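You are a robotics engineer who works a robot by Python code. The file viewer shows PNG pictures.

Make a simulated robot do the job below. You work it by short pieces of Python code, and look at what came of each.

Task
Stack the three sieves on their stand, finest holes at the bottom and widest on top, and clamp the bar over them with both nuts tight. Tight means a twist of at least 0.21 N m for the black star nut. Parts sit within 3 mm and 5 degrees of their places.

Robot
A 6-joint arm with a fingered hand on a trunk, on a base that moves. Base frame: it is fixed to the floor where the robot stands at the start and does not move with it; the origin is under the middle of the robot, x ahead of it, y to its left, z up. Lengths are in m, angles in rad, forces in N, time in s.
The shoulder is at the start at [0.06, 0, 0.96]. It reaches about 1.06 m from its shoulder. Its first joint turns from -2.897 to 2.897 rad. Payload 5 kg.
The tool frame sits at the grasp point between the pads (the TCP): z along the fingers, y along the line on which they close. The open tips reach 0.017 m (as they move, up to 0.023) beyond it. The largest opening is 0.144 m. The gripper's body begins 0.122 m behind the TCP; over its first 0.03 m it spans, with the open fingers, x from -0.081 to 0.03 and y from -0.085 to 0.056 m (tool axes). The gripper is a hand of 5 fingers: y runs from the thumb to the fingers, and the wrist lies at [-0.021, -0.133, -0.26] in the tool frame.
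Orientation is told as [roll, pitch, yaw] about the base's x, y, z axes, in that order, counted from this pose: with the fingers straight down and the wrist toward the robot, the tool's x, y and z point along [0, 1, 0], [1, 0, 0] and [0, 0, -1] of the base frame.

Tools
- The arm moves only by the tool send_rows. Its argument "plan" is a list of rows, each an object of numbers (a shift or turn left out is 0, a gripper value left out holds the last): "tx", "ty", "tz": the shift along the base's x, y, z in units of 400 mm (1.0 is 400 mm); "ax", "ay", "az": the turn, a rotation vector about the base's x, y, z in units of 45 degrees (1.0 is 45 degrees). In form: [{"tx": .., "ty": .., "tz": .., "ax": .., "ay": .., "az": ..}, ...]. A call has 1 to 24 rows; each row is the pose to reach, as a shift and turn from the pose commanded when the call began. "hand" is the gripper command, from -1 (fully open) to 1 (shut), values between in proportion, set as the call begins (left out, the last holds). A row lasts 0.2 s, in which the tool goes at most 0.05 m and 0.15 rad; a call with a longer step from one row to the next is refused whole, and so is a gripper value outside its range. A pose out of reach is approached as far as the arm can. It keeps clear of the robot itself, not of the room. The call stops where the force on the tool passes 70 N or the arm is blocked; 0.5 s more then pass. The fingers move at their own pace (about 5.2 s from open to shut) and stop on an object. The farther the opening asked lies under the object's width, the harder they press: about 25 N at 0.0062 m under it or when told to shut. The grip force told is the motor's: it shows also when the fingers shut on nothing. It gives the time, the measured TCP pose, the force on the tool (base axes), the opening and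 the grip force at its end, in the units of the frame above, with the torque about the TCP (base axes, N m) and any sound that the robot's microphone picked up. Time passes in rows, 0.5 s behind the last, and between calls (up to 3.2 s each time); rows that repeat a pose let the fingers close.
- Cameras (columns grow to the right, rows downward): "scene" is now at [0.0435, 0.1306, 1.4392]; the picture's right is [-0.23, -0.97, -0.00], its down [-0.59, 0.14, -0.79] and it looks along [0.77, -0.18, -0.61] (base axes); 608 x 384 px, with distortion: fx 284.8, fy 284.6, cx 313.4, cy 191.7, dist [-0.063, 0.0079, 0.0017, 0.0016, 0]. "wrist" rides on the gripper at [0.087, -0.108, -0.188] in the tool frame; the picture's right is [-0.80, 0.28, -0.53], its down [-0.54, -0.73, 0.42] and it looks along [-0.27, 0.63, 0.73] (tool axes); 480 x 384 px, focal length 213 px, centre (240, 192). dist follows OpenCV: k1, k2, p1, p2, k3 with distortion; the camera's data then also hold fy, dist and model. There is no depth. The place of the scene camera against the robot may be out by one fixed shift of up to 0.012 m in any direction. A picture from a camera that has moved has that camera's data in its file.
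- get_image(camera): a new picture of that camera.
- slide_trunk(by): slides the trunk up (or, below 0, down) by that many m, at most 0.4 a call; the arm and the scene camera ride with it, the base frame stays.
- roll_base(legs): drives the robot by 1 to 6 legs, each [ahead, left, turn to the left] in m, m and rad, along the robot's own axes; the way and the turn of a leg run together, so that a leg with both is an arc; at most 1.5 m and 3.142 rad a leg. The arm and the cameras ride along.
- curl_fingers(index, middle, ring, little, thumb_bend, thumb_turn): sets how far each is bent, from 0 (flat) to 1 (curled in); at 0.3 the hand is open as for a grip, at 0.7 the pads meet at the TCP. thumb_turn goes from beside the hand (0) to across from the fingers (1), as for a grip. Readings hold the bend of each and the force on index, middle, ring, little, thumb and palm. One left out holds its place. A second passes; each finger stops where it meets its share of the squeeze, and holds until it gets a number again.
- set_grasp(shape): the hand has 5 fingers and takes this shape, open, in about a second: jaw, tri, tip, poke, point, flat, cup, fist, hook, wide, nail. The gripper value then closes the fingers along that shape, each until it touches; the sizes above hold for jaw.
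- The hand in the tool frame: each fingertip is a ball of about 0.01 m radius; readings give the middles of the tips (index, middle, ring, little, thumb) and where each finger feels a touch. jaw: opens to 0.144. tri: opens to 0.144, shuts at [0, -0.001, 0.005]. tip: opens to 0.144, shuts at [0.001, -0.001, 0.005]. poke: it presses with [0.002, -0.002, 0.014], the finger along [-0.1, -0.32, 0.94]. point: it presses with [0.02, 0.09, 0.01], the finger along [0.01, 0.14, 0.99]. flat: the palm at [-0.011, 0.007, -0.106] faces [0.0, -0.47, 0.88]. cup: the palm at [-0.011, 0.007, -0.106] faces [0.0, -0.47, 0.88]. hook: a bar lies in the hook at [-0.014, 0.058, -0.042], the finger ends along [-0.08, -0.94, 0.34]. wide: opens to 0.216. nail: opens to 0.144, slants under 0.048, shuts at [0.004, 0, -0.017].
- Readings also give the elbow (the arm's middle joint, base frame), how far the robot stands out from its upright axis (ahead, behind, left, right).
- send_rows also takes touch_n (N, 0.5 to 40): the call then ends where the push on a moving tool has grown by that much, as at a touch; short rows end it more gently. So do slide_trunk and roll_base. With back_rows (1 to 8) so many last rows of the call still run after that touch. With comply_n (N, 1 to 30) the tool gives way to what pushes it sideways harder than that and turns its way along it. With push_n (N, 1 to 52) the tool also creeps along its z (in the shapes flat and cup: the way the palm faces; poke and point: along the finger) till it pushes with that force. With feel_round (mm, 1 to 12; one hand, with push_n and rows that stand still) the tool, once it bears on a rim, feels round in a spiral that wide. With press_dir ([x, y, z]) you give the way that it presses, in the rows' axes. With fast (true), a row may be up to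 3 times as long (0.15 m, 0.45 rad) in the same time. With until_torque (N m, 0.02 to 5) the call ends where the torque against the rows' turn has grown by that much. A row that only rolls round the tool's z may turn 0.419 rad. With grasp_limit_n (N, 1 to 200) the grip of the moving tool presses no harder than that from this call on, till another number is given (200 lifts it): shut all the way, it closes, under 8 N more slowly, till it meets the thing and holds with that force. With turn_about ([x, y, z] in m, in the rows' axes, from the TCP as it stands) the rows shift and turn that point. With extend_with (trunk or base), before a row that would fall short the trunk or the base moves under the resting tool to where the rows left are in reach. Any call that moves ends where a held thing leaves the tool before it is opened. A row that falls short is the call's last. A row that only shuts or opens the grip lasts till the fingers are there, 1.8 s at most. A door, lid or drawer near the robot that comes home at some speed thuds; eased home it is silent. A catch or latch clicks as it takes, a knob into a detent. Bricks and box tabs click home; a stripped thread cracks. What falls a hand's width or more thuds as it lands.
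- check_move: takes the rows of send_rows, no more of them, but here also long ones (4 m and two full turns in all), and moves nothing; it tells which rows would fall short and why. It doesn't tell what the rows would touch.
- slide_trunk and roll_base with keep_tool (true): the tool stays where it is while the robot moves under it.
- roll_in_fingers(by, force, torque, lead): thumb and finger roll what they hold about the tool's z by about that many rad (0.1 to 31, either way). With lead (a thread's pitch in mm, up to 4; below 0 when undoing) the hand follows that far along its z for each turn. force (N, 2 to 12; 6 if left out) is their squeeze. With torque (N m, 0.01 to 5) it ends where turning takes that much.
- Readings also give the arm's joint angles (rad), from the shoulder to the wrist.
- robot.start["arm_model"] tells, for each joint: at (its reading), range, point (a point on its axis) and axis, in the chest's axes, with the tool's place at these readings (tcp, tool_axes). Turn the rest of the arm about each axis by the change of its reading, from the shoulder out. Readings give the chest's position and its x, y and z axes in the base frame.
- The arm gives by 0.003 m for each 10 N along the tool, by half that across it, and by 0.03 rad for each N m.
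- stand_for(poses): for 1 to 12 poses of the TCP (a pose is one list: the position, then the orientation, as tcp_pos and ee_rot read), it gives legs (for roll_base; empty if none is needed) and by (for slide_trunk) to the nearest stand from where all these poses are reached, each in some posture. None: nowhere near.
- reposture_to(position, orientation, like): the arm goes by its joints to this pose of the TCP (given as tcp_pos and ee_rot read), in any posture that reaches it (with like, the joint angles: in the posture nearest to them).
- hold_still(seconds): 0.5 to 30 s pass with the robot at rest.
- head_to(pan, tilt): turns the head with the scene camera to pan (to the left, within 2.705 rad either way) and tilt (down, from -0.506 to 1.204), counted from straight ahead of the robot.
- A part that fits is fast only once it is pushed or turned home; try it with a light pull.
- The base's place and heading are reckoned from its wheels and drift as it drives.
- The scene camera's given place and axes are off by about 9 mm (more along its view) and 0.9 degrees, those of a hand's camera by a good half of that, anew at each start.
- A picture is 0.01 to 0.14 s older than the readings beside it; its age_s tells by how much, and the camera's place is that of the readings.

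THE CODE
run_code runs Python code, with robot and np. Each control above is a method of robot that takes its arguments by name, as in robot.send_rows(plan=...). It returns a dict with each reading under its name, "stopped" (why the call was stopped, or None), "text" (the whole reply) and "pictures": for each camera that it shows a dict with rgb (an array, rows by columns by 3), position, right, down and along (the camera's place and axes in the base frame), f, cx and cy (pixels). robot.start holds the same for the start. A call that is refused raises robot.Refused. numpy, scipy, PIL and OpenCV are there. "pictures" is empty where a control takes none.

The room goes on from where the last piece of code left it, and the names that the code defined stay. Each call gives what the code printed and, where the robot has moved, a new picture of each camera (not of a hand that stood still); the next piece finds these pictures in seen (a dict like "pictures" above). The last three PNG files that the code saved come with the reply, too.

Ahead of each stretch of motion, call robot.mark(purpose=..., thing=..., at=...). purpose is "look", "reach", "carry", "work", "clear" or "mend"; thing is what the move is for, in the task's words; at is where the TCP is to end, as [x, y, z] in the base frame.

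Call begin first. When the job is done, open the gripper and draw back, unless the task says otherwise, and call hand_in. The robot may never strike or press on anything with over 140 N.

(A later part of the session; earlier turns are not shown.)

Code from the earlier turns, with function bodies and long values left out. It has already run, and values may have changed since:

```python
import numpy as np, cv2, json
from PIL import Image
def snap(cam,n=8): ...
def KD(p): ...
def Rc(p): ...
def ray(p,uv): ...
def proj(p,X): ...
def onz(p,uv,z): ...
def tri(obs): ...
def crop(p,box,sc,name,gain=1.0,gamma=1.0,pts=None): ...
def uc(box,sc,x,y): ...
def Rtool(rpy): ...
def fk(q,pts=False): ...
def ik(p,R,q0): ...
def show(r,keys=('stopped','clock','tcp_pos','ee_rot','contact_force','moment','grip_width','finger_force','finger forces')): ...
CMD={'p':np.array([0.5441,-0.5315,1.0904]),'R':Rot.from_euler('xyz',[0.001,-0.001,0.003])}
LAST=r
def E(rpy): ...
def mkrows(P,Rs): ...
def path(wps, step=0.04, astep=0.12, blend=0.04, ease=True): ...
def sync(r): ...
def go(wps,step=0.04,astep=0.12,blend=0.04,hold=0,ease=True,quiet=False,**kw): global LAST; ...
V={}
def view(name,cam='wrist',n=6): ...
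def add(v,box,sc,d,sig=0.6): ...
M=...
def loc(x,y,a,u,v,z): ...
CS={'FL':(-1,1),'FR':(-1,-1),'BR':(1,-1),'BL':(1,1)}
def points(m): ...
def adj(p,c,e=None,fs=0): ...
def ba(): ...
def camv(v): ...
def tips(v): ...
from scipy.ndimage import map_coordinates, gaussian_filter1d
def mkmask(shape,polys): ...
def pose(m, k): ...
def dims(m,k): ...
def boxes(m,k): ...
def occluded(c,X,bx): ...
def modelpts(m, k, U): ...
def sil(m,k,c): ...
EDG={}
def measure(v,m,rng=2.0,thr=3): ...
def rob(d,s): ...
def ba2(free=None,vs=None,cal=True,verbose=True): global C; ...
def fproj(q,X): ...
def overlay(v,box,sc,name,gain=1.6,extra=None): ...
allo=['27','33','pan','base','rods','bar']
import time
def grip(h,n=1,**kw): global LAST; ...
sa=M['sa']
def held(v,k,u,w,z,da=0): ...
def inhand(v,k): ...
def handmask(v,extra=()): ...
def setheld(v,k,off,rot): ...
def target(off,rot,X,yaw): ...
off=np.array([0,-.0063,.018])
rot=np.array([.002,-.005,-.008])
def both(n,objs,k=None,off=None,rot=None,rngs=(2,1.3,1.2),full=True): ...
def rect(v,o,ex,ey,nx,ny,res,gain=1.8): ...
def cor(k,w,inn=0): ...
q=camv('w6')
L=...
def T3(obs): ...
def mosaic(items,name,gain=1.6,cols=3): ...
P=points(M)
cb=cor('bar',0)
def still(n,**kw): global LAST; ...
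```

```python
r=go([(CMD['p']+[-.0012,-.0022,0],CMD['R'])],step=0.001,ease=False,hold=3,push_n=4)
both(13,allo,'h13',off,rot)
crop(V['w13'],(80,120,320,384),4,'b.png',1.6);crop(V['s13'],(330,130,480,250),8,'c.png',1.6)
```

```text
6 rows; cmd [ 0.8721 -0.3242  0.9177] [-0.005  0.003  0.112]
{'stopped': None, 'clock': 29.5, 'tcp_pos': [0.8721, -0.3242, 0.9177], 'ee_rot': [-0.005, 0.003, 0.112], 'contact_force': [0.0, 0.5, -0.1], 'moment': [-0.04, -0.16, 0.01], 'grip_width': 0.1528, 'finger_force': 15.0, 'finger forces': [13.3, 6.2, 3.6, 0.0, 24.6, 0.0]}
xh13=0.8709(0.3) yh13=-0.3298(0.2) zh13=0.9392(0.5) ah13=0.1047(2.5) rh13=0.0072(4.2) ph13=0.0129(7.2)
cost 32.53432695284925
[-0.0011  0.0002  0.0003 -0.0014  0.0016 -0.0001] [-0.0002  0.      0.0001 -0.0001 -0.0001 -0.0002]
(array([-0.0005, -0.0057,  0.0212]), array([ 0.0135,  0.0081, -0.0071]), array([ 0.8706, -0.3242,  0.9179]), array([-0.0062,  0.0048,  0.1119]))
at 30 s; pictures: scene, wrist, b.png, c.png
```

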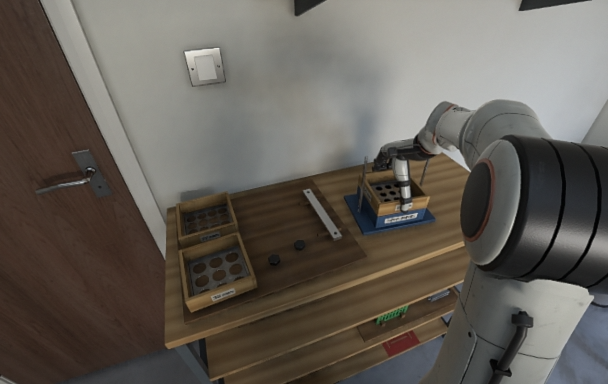

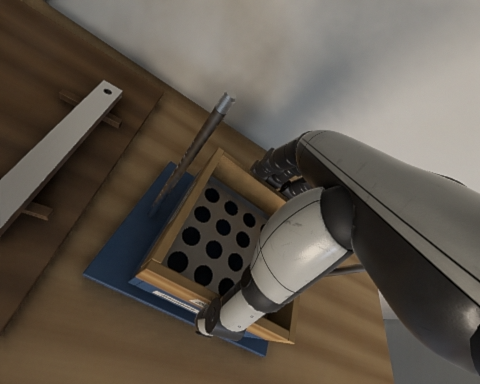

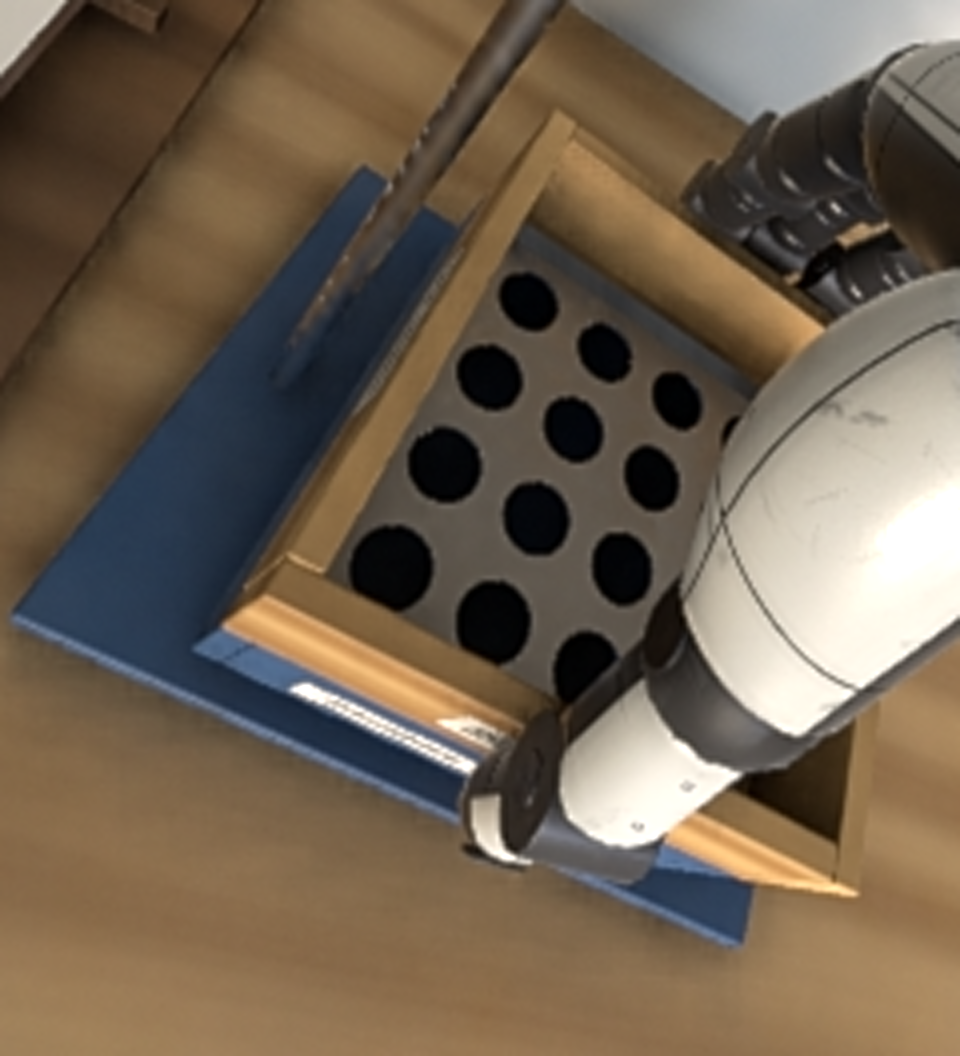

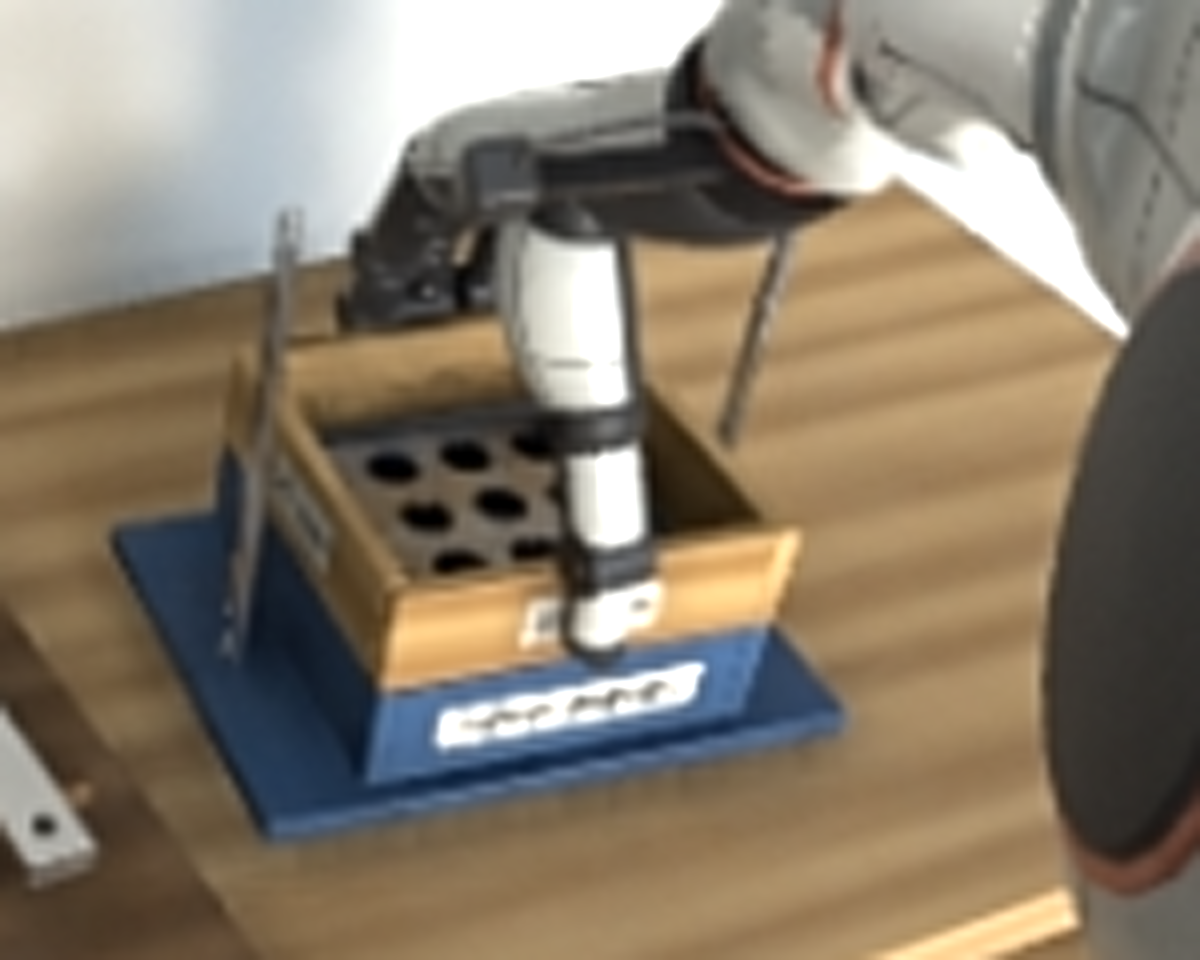

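```python
robot.mark(purpose='clear',thing='the finest sieve (22 mm)',at=[0.872,-0.32,1.05])
r=grip(-0.57)
r=go([(CMD['p']+[0,0,.06],[0,0,.11]),([0.868,-0.315,1.05],[0,0,.11])],step=0.03)
M.update(xp1=M['sx'],yp1=M['sy'],zp1=.936,ap1=M['sa'],rp1=0.,pp1=0.)
both(14,allo,'p1')
overlay('w14',(80,150,340,384),4,'b.png');overlay('s14',(330,130,480,250),8,'c.png',1.6)
```

```text
{'stopped': None, 'clock': 30.8, 'tcp_pos': [0.8727, -0.3237, 0.9169], 'ee_rot': [-0.004, 0.007, 0.111], 'contact_force': [0.8, -0.3, -0.3], 'moment': [-0.03, 0.0, -0.02], 'grip_width': 0.1698, 'finger_force': 0.2, 'finger forces': [0.0, 0.1, 0.1, 0.1, 0.1, 0.1]}
[[0.009, 0.0937, -0.0032], [-0.0147, 0.0943, -0.0015], [-0.0387, 0.0948, -0.0078], [-0.0599, 0.0896, -0.0326], [0.0004, -0.0946, -0.0051]] []
7 rows; cmd [ 0.868 -0.315  1.05 ] [0.   0.   0.11]
{'stopped': None, 'clock': 32.6, 'tcp_pos': [0.8685, -0.3126, 1.0491], 'ee_rot': [0.003, 0.005, 0.109], 'contact_force': [1.2, -0.3, 0.9], 'moment': [0.01, 0.0, -0.01], 'grip_width': 0.1704, 'finger_force': 0.1, 'finger forces': [0.0, 0.1, 0.1, 0.0, 0.0, 0.0]}
xp1=0.8728(0.3) yp1=-0.3300(0.2) zp1=0.9362(0.6) ap1=0.1011(3.1) rp1=0.0086(5.4) pp1=0.0039(5.3)
cost 35.168540009201365
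[-0.0005  0.0005  0.     -0.0001  0.0017 -0.001 ] [-0.0003 -0.      0.0001  0.0001 -0.0003 -0.0001]
(array([ 0.004 , -0.0186, -0.1126]), array([ 0.0055, -0.0028, -0.007 ]), array([ 0.8676, -0.3123,  1.0489]), array([0.0031, 0.0067, 0.108 ]))
at 33 s; pictures: scene, wrist, b.png, c.png
```

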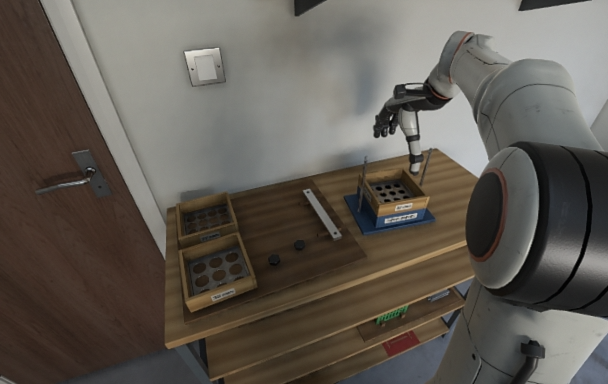

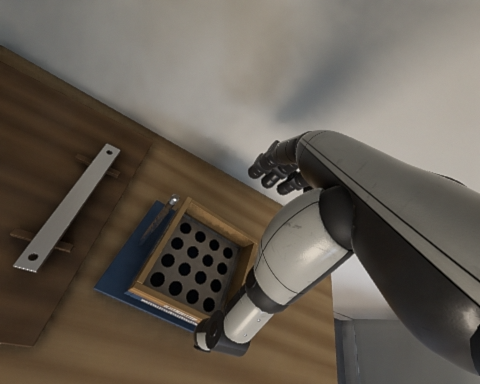

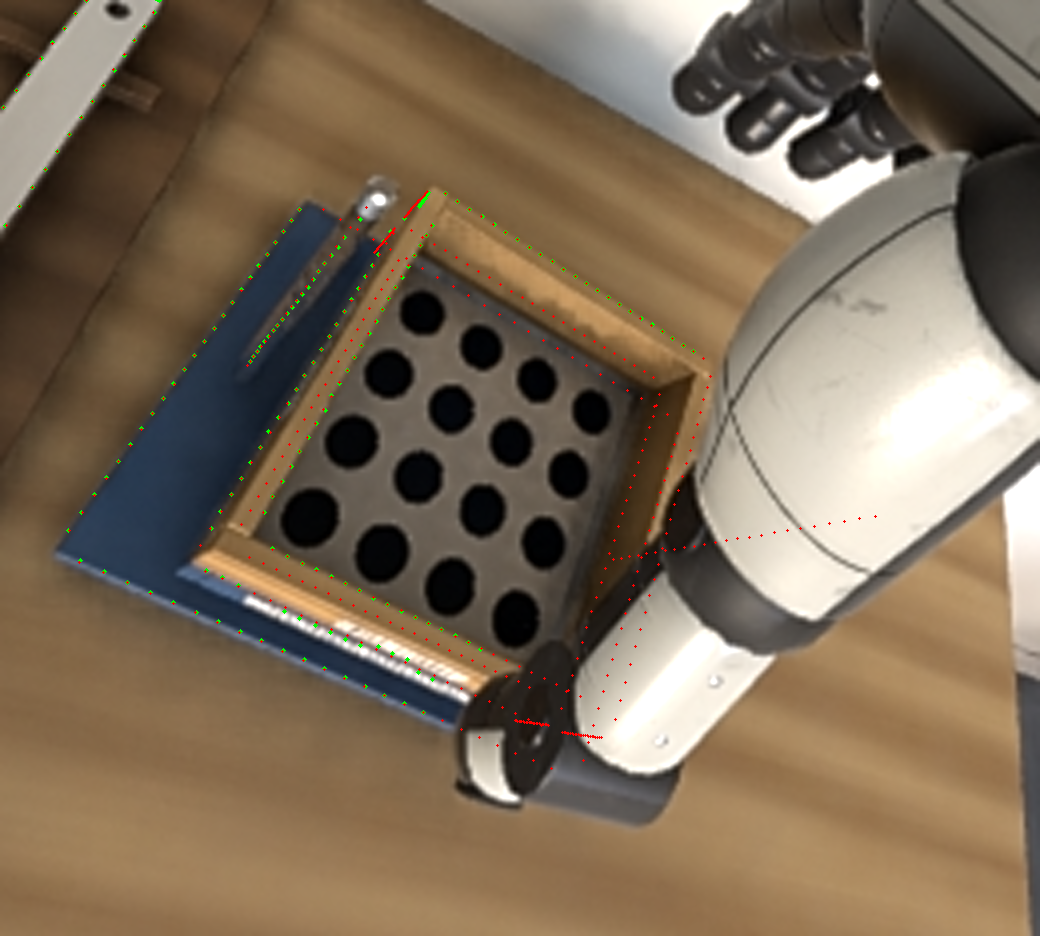

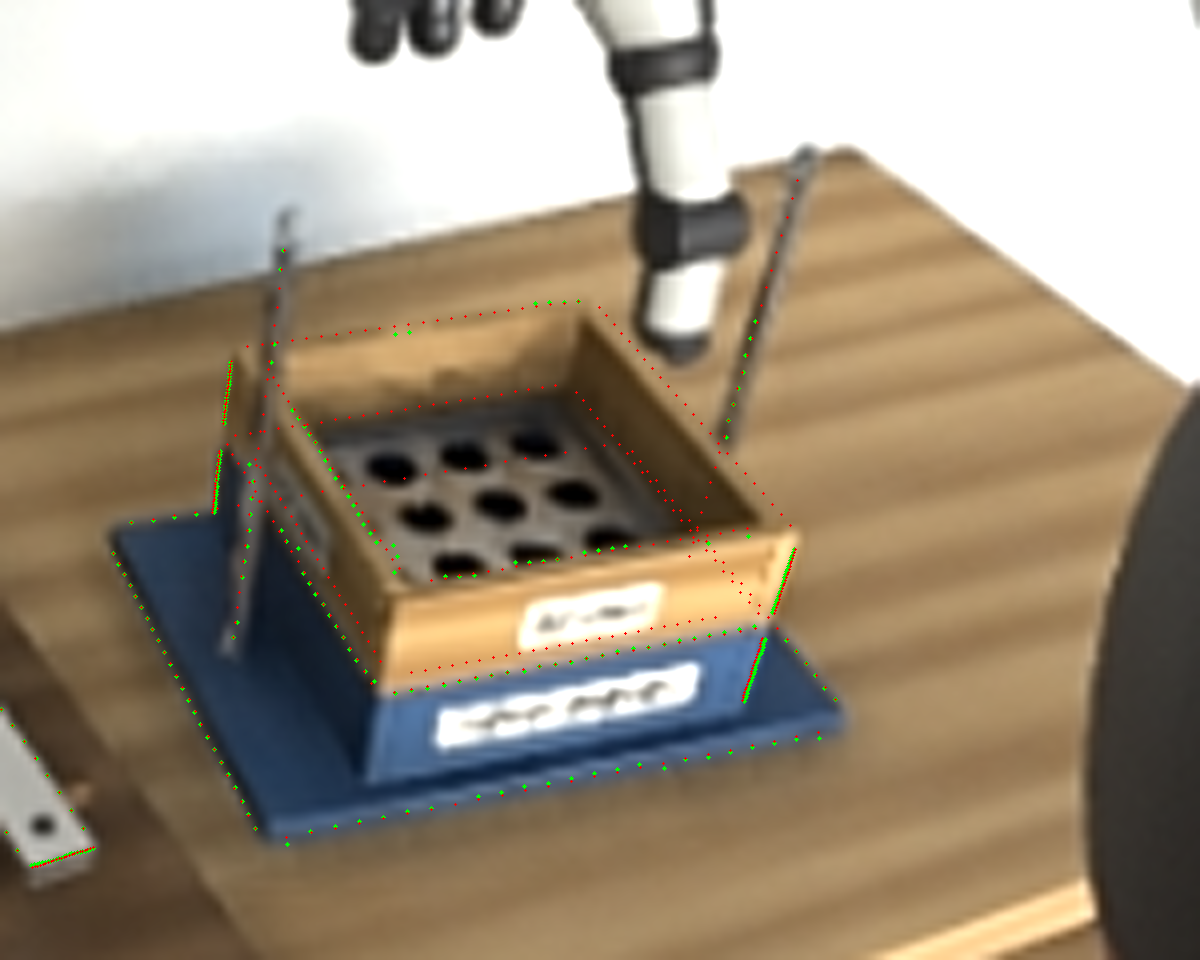

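```python
g=loc(M['x27'],M['y27'],M['a27'],0.0005,0.007,0.875)
robot.mark(purpose='reach',thing='the middle sieve (27 mm)',at=g.round(3).tolist())
r=go([([0.85,-0.24,1.075],[0,0,.13]),([0.845,-0.10,1.06],[0,0,.18]),([g[0]-.002,g[1]-.005,0.97],[0,0,M['a27']]),([g[0],g[1],0.918],[0,0,M['a27']])],step=0.042,blend=0.05)
both(15,allo+['p1'])
ba2(free=['x27','y27','a27','x33','y33','a33'],vs=['w15','s15','w7','w6','w5','w4','w3'],cal=False)
print(inhand('w15','27'),inhand('w15','33'))
overlay('w15',(0,50,420,384),3,'b.png');overlay('s15',(140,140,300,320),6,'c.png',1.6)
```

```text
16 rows; cmd [0.8697 0.2124 0.918 ] [0.     0.     0.2688]
{'stopped': None, 'clock': 37.0, 'tcp_pos': [0.8709, 0.2126, 0.9157], 'ee_rot': [0.0, 0.008, 0.269], 'contact_force': [-1.0, 0.4, -0.7], 'moment': [-0.01, 0.0, -0.02], 'grip_width': 0.1704, 'finger_force': 0.1, 'finger forces': [0.1, 0.0, 0.1, 0.1, 0.1, 0.0]}
bh=0.0001(0.0)
cost 36.9497929822087
[-0.001   0.0019  0.0008  0.0001  0.0007  0.0028] [-0.     -0.      0.     -0.0002 -0.0002  0.0002]
x27=0.8711(0.1) y27=0.2054(0.1) a27=0.2692(0.8) x33=0.6934(0.1) y33=0.1563(0.1) a33=0.3031(0.9)
cost 156.63320525510497
(array([-0.0013, -0.0093, -0.0206]), array([-0.0002, -0.0085, -0.0026]), array([0.87  , 0.2148, 0.9164]), array([0.0002, 0.0085, 0.2717])) (array([-0.1856, -0.009 , -0.0221]), array([-0.0005, -0.0085,  0.0313]), array([0.87  , 0.2148, 0.9164]), array([0.0002, 0.0085, 0.2717]))
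at 37 s; pictures: scene, wrist, b.png, c.png
```

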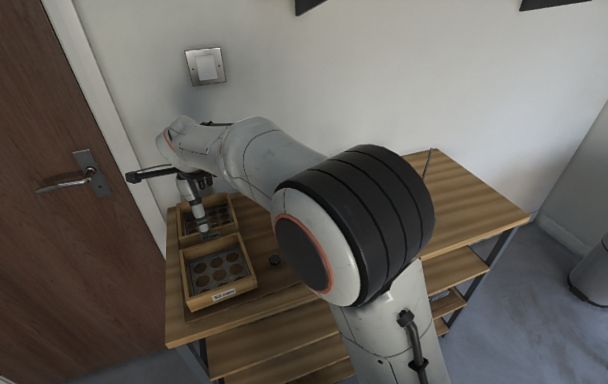

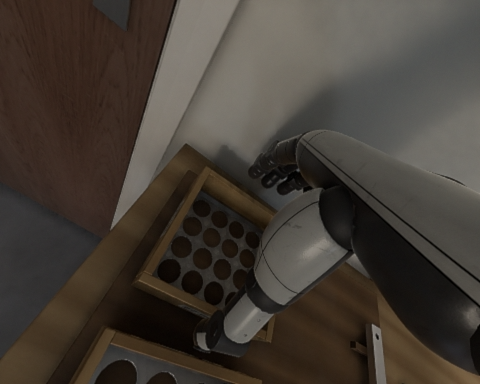

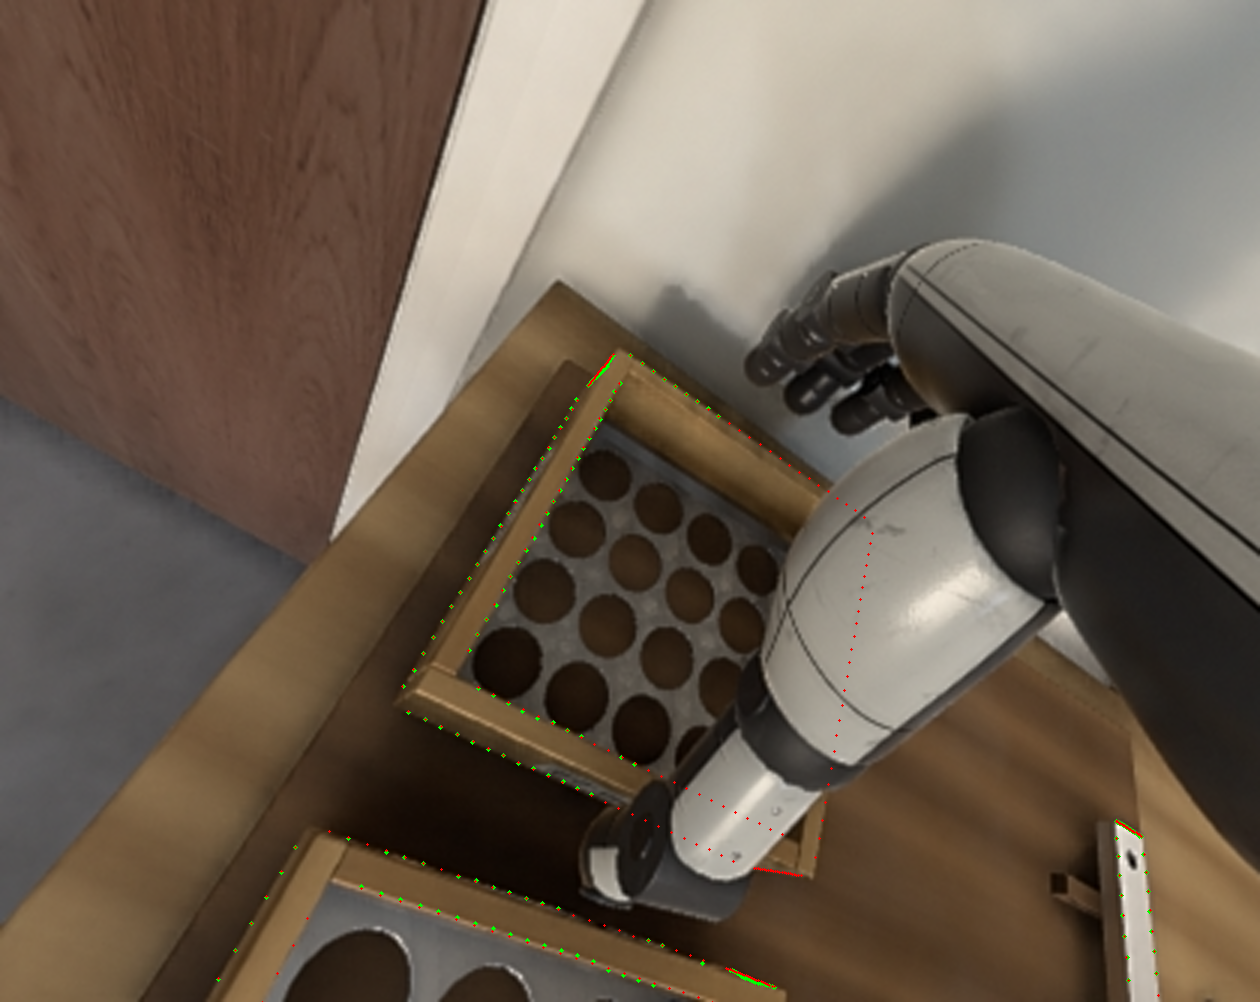

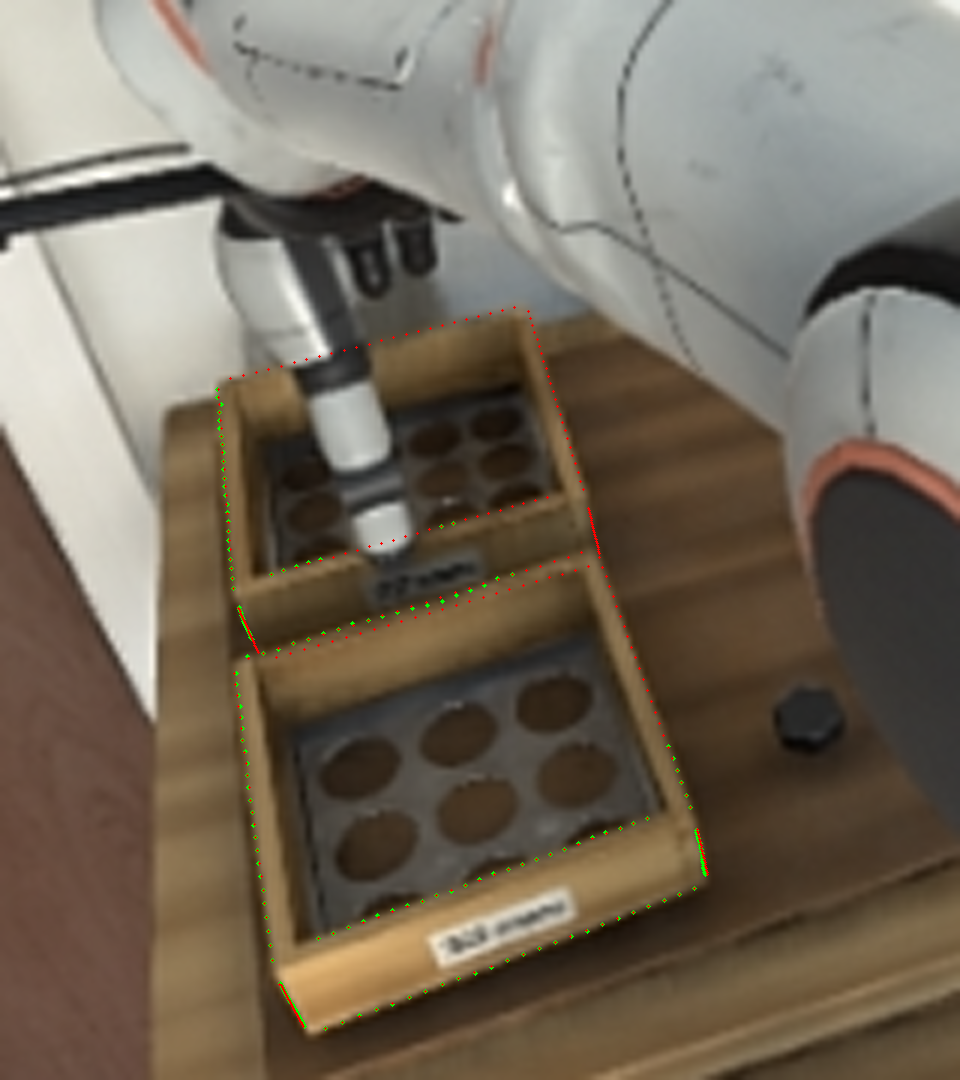

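```python
CMD['p']=CMD['p']+[.0004,.0012,-.002];CMD['R']=CMD['R']*E([.001,.005,0])
r=go([(g+[0,0,.001],[0,0,M['a27']])],step=0.015,touch_n=6)
if not r['stopped']:
    r=grip(1,grasp_limit_n=15)
    M.update(xh16=M['x27'],yh16=M['y27'],ah16=M['a27'])
    allo=['33','pan','base','rods','bar','p1']
    both(16,allo,'h16',rngs=(3,1.5,1.2))
    if abs(r['grip_width']-.151)<.005 and r['finger forces'][4]>10:
        robot.mark(purpose='carry',thing='the middle sieve (27 mm)',at=[0.872,-0.324,0.96])
        r=go([(g+[0,0,0.075],[0,0,M['a27']]),(g+[-0.01,-0.025,0.105],[0,0,0.255])],step=0.025,blend=0.015)
        off,rot,_,_=inhand('w16','h16');both(17,allo,'h17',off,rot)
        overlay('w17',(80,120,320,384),4,'b.png')
```

```text
5 rows; cmd [0.8697 0.2124 0.876 ] [0.     0.     0.2692]
{'stopped': None, 'clock': 39.1, 'tcp_pos': [0.8697, 0.211, 0.8758], 'ee_rot': [0.0, 0.008, 0.269], 'contact_force': [0.0, 0.4, -0.3], 'moment': [-0.02, 0.02, -0.02], 'grip_width': 0.1704, 'finger_force': 0.0, 'finger forces': [0.0, 0.0, 0.1, 0.1, 0.1, 0.1]}
{'stopped': None, 'clock': 41.0, 'tcp_pos': [0.871, 0.2124, 0.8761], 'ee_rot': [0.003, 0.003, 0.27], 'contact_force': [-1.4, 0.0, 2.3], 'moment': [-0.07, 0.27, 0.01], 'grip_width': 0.1529, 'finger_force': 15.6, 'finger forces': [11.4, 6.7, 4.3, 0.4, 24.9, 0.1]}
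[[0.0093, 0.0868, 0.0003], [-0.0155, 0.0834, 0.0055], [-0.0385, 0.0825, 0.0004], [-0.0612, 0.0792, -0.0272], [0.0008, -0.0835, 0.0006]] ['touch: [[0.0098, 0.0751, -0.0216], [-0.0155, 0.0751, 0.0046], [-0.0386, 0.0752, -0.0008], [-0.0613, 0.0734, -0.0204], [0.0014, -0.0735, -0.0199]]']
xh16=0.8734(0.1) yh16=0.2060(0.2) ah16=0.2515(2.1)
cost 21.324707132219466
[-0.0002 -0.     -0.0001  0.     -0.0005  0.0017] [ 0.0001  0.     -0.     -0.0002 -0.0002  0.    ]
(array([ 0.0005, -0.007 ,  0.0197]), array([-0.0028, -0.0026, -0.0202]), array([0.871 , 0.2126, 0.8761]), array([0.0029, 0.0025, 0.2717]))
7 rows; cmd [0.8597 0.1874 0.98  ] [0.    0.    0.255]
{'stopped': None, 'clock': 42.9, 'tcp_pos': [0.8597, 0.1862, 0.9783], 'ee_rot': [0.006, -0.003, 0.26], 'contact_force': [-0.5, 0.0, -2.2], 'moment': [-0.02, 0.01, -0.02], 'grip_width': 0.1519, 'finger_force': 15.1, 'finger forces': [11.1, 6.7, 5.1, 0.0, 23.6, 0.0]}
xh17=0.8645(0.2) yh17=0.1800(0.2) zh17=0.9982(0.5) ah17=0.2554(1.6) rh17=-0.0014(4.4) ph17=-0.0126(2.9)
cost 19.87005517499246
[-0.0001  0.0013  0.0001  0.0029  0.0007 -0.001 ] [ 0.     -0.     -0.     -0.0001 -0.0001  0.    ]
(array([ 0.0029, -0.0088,  0.0201]), array([-0.0104, -0.0096, -0.0035]), array([0.8594, 0.188 , 0.9782]), array([ 0.009, -0.003,  0.259]))
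at 43 s; pictures: scene, wrist, b.png
```

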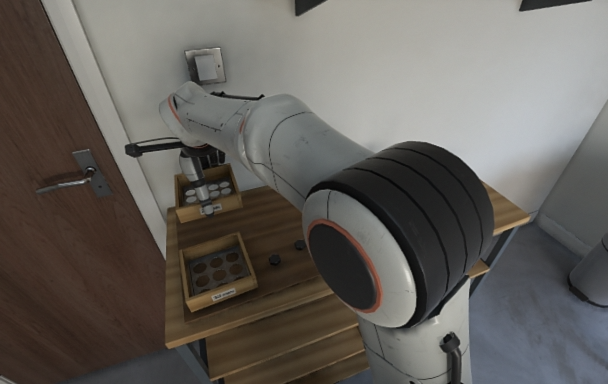

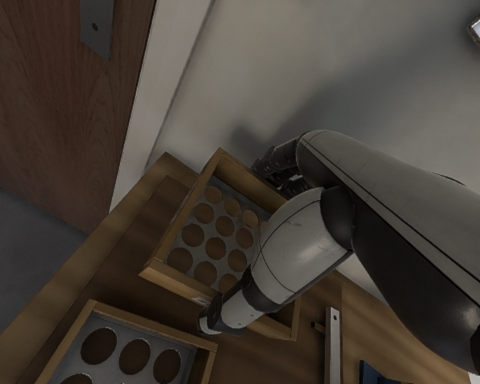

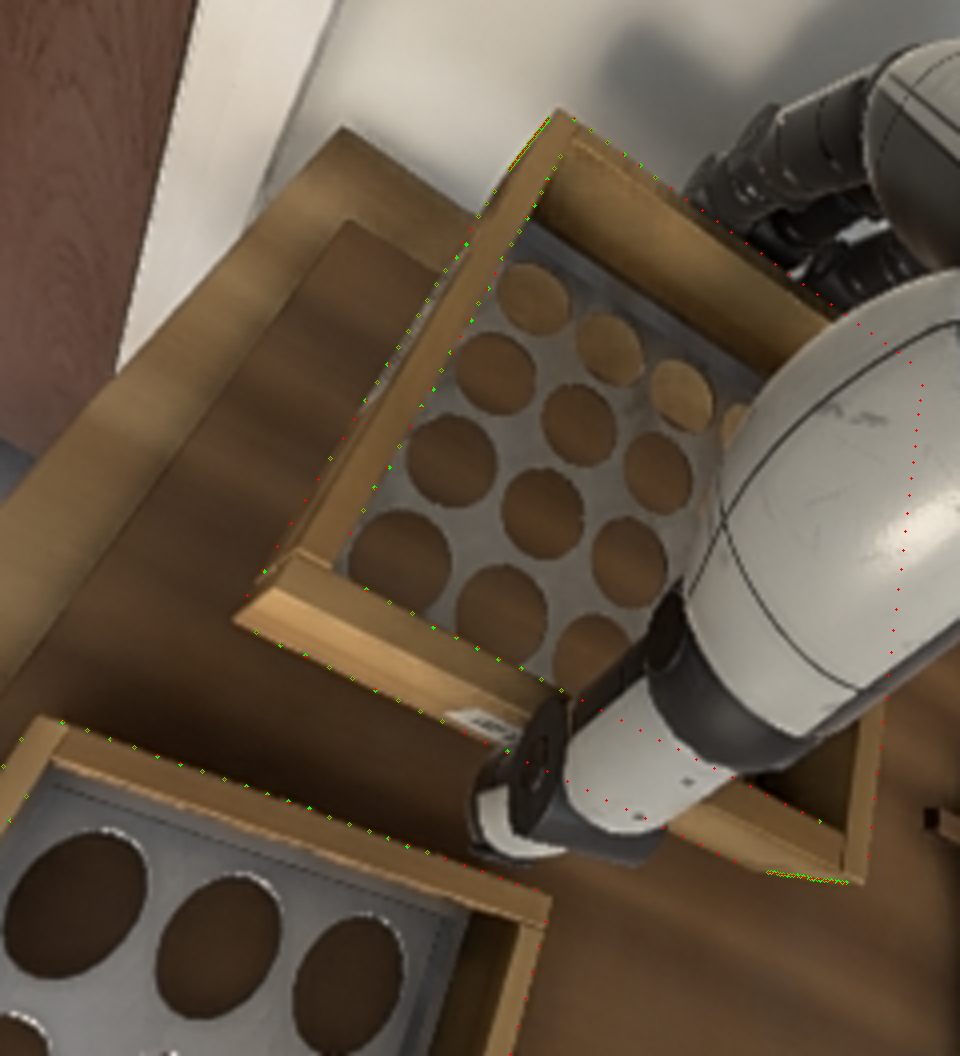

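```python
pre=loc(M['sx'],M['sy'],sa,-0.11,0.008,0.995)
r=go([([0.73,-0.11,0.995],[0,0,0.18]),([0.728,-0.31,0.995],[0,0,0.12]),(pre,[0,0,sa])],step=0.04,blend=0.06)
# add the hole rims to the model
GR={'22':4,'27':4,'33':3};KIND={'22':'22','22n':'22','27':'27','33':'33','p1':'22','h16':'27','h17':'27','h18':'27'}
KIND.update({'h%d'%i:'22' for i in range(6,14)})
M.update(fd=.0472,g22=.0305,g27=.0305,g33=.0407,d22=.011,d27=.0135,d33=.0165)
_mp=modelpts;_meas=measure
def modelpts(m,k,U):
    if k.endswith(':o'):
        k=k[:-2];o,R=pose(m,k);t=KIND[k];return o+np.c_[U[:,0]*m['g'+t]+m['d'+t]*np.cos(U[:,2]),U[:,1]*m['g'+t]+m['d'+t]*np.sin(U[:,2]),0*U[:,0]-m['fd']]@R.T
    return _mp(m,k,U)
def scan(img,uv,nr,rng,thr):
    s=np.arange(-rng-2,rng+2.01,.1);pp=uv[:,None,:]+s[None,:,None]*nr[:,None,:]
    pr=cv2.remap(img,pp[...,0].astype(np.float32),pp[...,1].astype(np.float32),cv2.INTER_CUBIC,borderMode=cv2.BORDER_REPLICATE)
    g=(np.linalg.norm(gaussian_filter1d(pr,4,axis=1,order=1),axis=2)*10)[:,20:-20];i=g.argmax(1)
    return s[20:-20][i],(i>0)&(i<g.shape[1]-1)&(g.max(1)>thr)
def measure(v,m,rng=2.,thr=3):
    _meas(v,m,rng,thr);p=V[v];q=camv(v);c=q['position'];H,Wd=p['f32'].shape[:2]
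    for k in p['objs']:
        if k not in KIND or k in p.get('skip',()): continue
        n=GR[KIND[k]];U=np.array([(i-(n-1)/2,j-(n-1)/2,a,0) for i in range(n) for j in range(n) for a in np.arange(10)*np.pi/5])
        X=modelpts(m,k+':o',U);bx=[b+(.0015,) for j in p['objs'] if j!='rods' for b in(boxes(m,j)[:4] if j==k else boxes(m,j))]
        ok=((X-c)@q['along']>.03)&~occluded(c,X,bx);U=U[ok];X=X[ok]
        if len(U)<10: continue
        uv=fproj(q,X);ok=(uv[:,0]>4)&(uv[:,0]<Wd-5)&(uv[:,1]>4)&(uv[:,1]<H-5);U=U[ok];uv=uv[ok]
        ok=p['mask'][uv[:,1].astype(int),uv[:,0].astype(int)]==0;U=U[ok];uv=uv[ok]
        if len(U)<10: continue
        tg=fproj(q,modelpts(m,k+':o',U+[0,0,.02,0]))-uv;tg/=np.linalg.norm(tg,axis=1)[:,None];nr=np.c_[-tg[:,1],tg[:,0]]
        d,ok=scan(p['f32'],uv,nr,min(rng,2. if p['cam']=='wrist' else 1.),2)
        EDG[v].append((k+':o',U[ok],(uv+d[:,None]*nr)[ok],nr[ok],np.full(ok.sum(),2. if p['cam']=='wrist' else 1.)))
off,rot,_,_=inhand('w17','h17');both(18,allo,'h18',off,rot)
t0=time.time()
for k in('rp1','pp1'): M.pop(k)
use=['w1','w2','w3','w4','w5','w7','w8','w9','w11','w14','w15','w17','w18','s2','s4','s8','s11','s14','s18']
for v in use: measure(v,M,1.2)
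fr=[k for k in M if not any(k[1:]=='h%d'%i for i in(6,10,12,13,16))]
ba2(free=fr,vs=use);print(time.time()-t0)
for n in(7,8,9,11,17,18): print(n,inhand('w%d'%n,'h%d'%n))
overlay('w18',(80,120,320,384),4,'b.png');overlay('s18',(330,110,480,250),8,'c.png',1.6)
```

```text
16 rows; cmd [ 0.7636 -0.3335  0.995 ] [0.     0.     0.1068]
{'stopped': None, 'clock': 47.2, 'tcp_pos': [0.7645, -0.3356, 0.998], 'ee_rot': [0.003, 0.002, 0.107], 'contact_force': [-0.1, 0.0, -3.0], 'moment': [0.01, -0.01, -0.05], 'grip_width': 0.1511, 'finger_force': 15.4, 'finger forces': [12.6, 7.4, 4.4, 0.1, 25.1, 0.1]}
xh18=0.7672(0.3) yh18=-0.3438(0.2) zh18=1.0143(0.4) ah18=0.1002(1.7) rh18=0.0038(2.7) ph18=0.0014(2.3)
cost 52.61852602227355
[-0.0005 -0.0002  0.0007 -0.0003  0.0001  0.0001] [-0.      0.     -0.     -0.0001 -0.0002 -0.0002]
(array([ 0.0023, -0.0082,  0.0156]), array([ 0.001 , -0.0007, -0.0069]), array([ 0.764 , -0.3358,  0.9987]), array([0.0027, 0.0021, 0.1071]))
x22=0.9191(1.9) y22=0.0308(1.2) a22=0.2330(1.8) x27=0.8716(1.8) y27=0.2043(1.2) a27=0.2679(1.2) x33=0.6943(1.7) y33=0.1555(1.1) a33=0.3018(1.2) W=0.1498(0.2) zt=0.8958(1.2) zb=0.8545(1.2) sx=0.8742(1.9) sy=-0.3299(1.3) sa=0.1037(1.3) PW=0.1494(0.3) pz=0.8936(1.2) bx=0.0833(0.2) by=0.1145(0.2) bz=0.8498(1.3) rs=0.0948(0.2) rz=1.0428(1.4) hx=0.8645(1.8) hy=-0.1189(1.2) ha=0.2679(1.3) hz=0.8687(1.2) nLx=0.7127(2.0) nLy=0.0218(1.5) nRx=0.7524(2.0) nRy=-0.0450(1.5) nz=0.8644(2.4) m1x=0.7011(2.2) m1y=-0.2153(1.9) m2x=1.0549(3.9) m2y=-0.1173(2.6) tx=1.2086(8.9) ty=-0.6611(6.1) tz=0.8414(1.2) x22n=0.8490(1.8) y22n=0.0233(1.2) a22n=0.2604(1.4) t=0.0079(0.0) pt=0.0080(0.2) bl=0.1106(0.2) bw=0.0121(0.0) bh=0.0001(0.0) xh7=0.8405(1.8) yh7=0.0033(1.2) zh7=0.9679(1.2) ah7=0.2416(1.6) rh7=0.0052(2.7) ph7=-0.0130(2.6) xh8=0.7672(1.8) yh8=-0.3427(1.2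) zh8=0.9739(1.2) ah8=0.1007(1.9) rh8=0.0064(2.6) ph8=0.0007(2.6) xh9=0.8739(1.9) yh9=-0.3302(1.3) zh9=0.9561(1.4) rh9=0.0037(3.5) ph9=0.0259(4.9) ah9=0.0996(2.5) xh11=0.8744(1.9) yh11=-0.3293(1.3) zh11=0.9407(1.3) rh11=0.0125(2.6) ph11=0.0027(2.7) ah11=0.1028(1.9) xp1=0.8737(1.9) yp1=-0.3300(1.3) zp1=0.9356(1.3) ap1=0.1012(2.2) xh17=0.8651(1.8) yh17=0.1790(1.2) zh17=0.9976(1.2) rh17=0.0010(3.1) ph17=-0.0129(2.8) ah17=0.2542(1.8) fd=0.0465(0.1) g22=0.0305(0.0) g27=0.0305(0.0) g33=0.0405(0.1) d22=0.0106(0.0) d27=0.0132(0.0) d33=0.0165(0.0) xh18=0.7676(1.8) yh18=-0.3437(1.2) zh18=1.0137(1.2) rh18=0.0059(2.7) ph18=0.0024(2.5) ah18=0.0994(1.9)
cost 514.6558262138386
{'wrist': array([ 0.0033,  0.0012, -0.0036, -0.0036, -0.0012, -0.0008,  0.0008]), 'scene': array([ 0.0017,  0.0044,  0.0112, -0.0171, -0.0066, -0.0038, -0.0038])} [0.0012 0.0011 0.0018 0.0009 0.0008 0.0009 0.001  0.0013 0.0013 0.0021 0.0011 0.0013 0.001  0.0018]
36.07399106025696
7 (array([ 0.0008, -0.0064,  0.018 ]), array([ 0.0058, -0.0101, -0.0097]), array([0.8382, 0.0092, 0.9499]), array([-0.0007, -0.003 ,  0.2513]))
8 (array([ 0.0007, -0.0069,  0.0172]), array([ 0.0055,  0.0005, -0.0087]), array([ 0.7658, -0.3358,  0.9568]), array([0.0009, 0.0002, 0.1094]))
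9 (array([-0.0003, -0.0062,  0.0201]), array([ 0.0042,  0.0242, -0.0123]), array([ 0.8735, -0.324 ,  0.9359]), array([-0.0005,  0.0017,  0.1119]))
11 (array([ 0.0011, -0.0069,  0.0175]), array([ 0.0126,  0.0029, -0.0068]), array([ 0.8725, -0.3226,  0.9232]), array([-0.0001, -0.0002,  0.1096]))
17 (array([ 0.0031, -0.0088,  0.02  ]), array([-0.0074, -0.0092, -0.0042]), array([0.8598, 0.1869, 0.9776]), array([ 0.0083, -0.0037,  0.2585]))
18 (array([ 0.0025, -0.0082,  0.0153]), array([ 0.0028,  0.0002, -0.0079]), array([ 0.7642, -0.3357,  0.9985]), array([0.0031, 0.0022, 0.1072]))
at 47 s; pictures: scene, wrist, b.png, c.png
```

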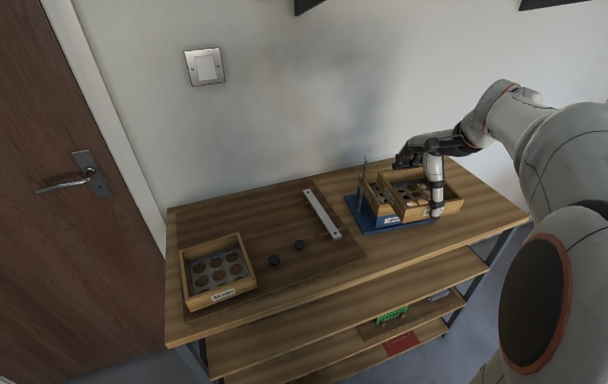

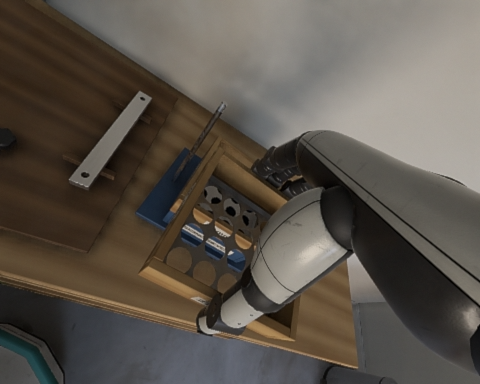

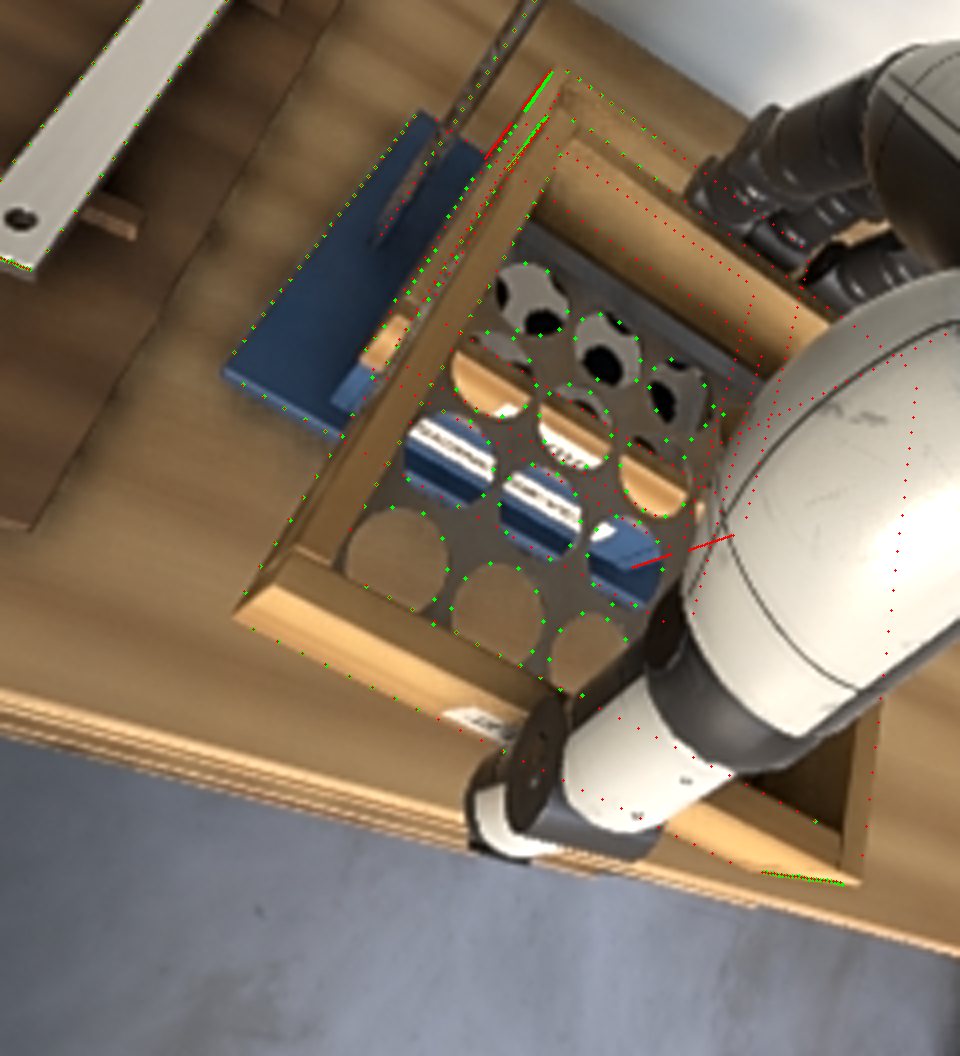

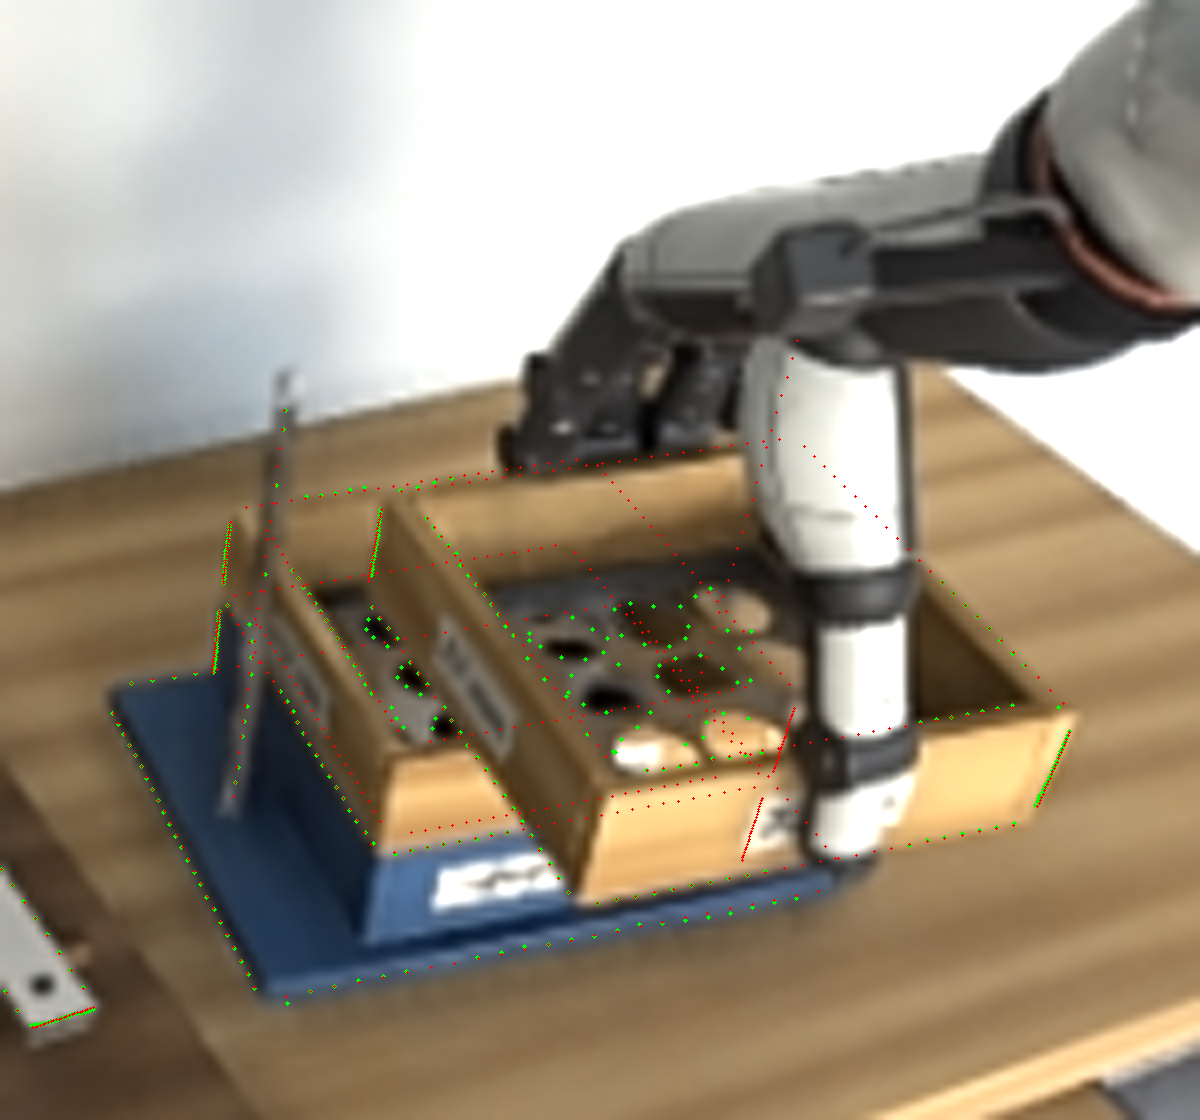

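```python
off=np.array([.0025,-.0083,.016]);rot=np.array([.002,-.001,-.007])
tp,Rt=target(off,rot,[M['xp1']-.0002,M['yp1']-.0001,M['zp1']+.042],M['ap1']+.001);print(tp,Rt.as_euler('xyz'))
r=go([(tp+[0,0,.030],Rt),(tp+[0,0,.013],Rt)],step=0.022,blend=0.015)
KIND['h19']='27';both(19,allo,'h19',off,rot)
overlay('w19',(80,120,320,384),4,'b.png');overlay('s19',(330,110,480,250),8,'c.png',1.6)
```

```text
[ 0.8701 -0.3222  0.9616] [-0.002   0.001   0.1092]
8 rows; cmd [ 0.8701 -0.3222  0.9746] [-0.002   0.001   0.1092]
{'stopped': None, 'clock': 49.3, 'tcp_pos': [0.8706, -0.3228, 0.9758], 'ee_rot': [0.003, 0.002, 0.107], 'contact_force': [0.1, 0.3, -1.8], 'moment': [0.01, -0.02, 0.02], 'grip_width': 0.1511, 'finger_force': 14.6, 'finger forces': [12.5, 7.5, 4.4, 0.1, 25.0, 0.0]}
xh19=0.8736(0.3) yh19=-0.3296(0.2) zh19=0.9932(0.5) ah19=0.1210(2.2) rh19=0.0011(3.8) ph19=-0.0384(5.7)
cost 61.918668592903764
[-0.      0.0004  0.0001 -0.0007  0.0005  0.0012] [-0.0001 -0.      0.     -0.0001  0.     -0.    ]
(array([ 0.0022, -0.0074,  0.0173]), array([-0.0013, -0.0409,  0.0129]), array([ 0.8706, -0.3224,  0.9759]), array([0.0024, 0.0025, 0.1082]))
at 49 s; pictures: scene, wrist, b.png, c.png
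```

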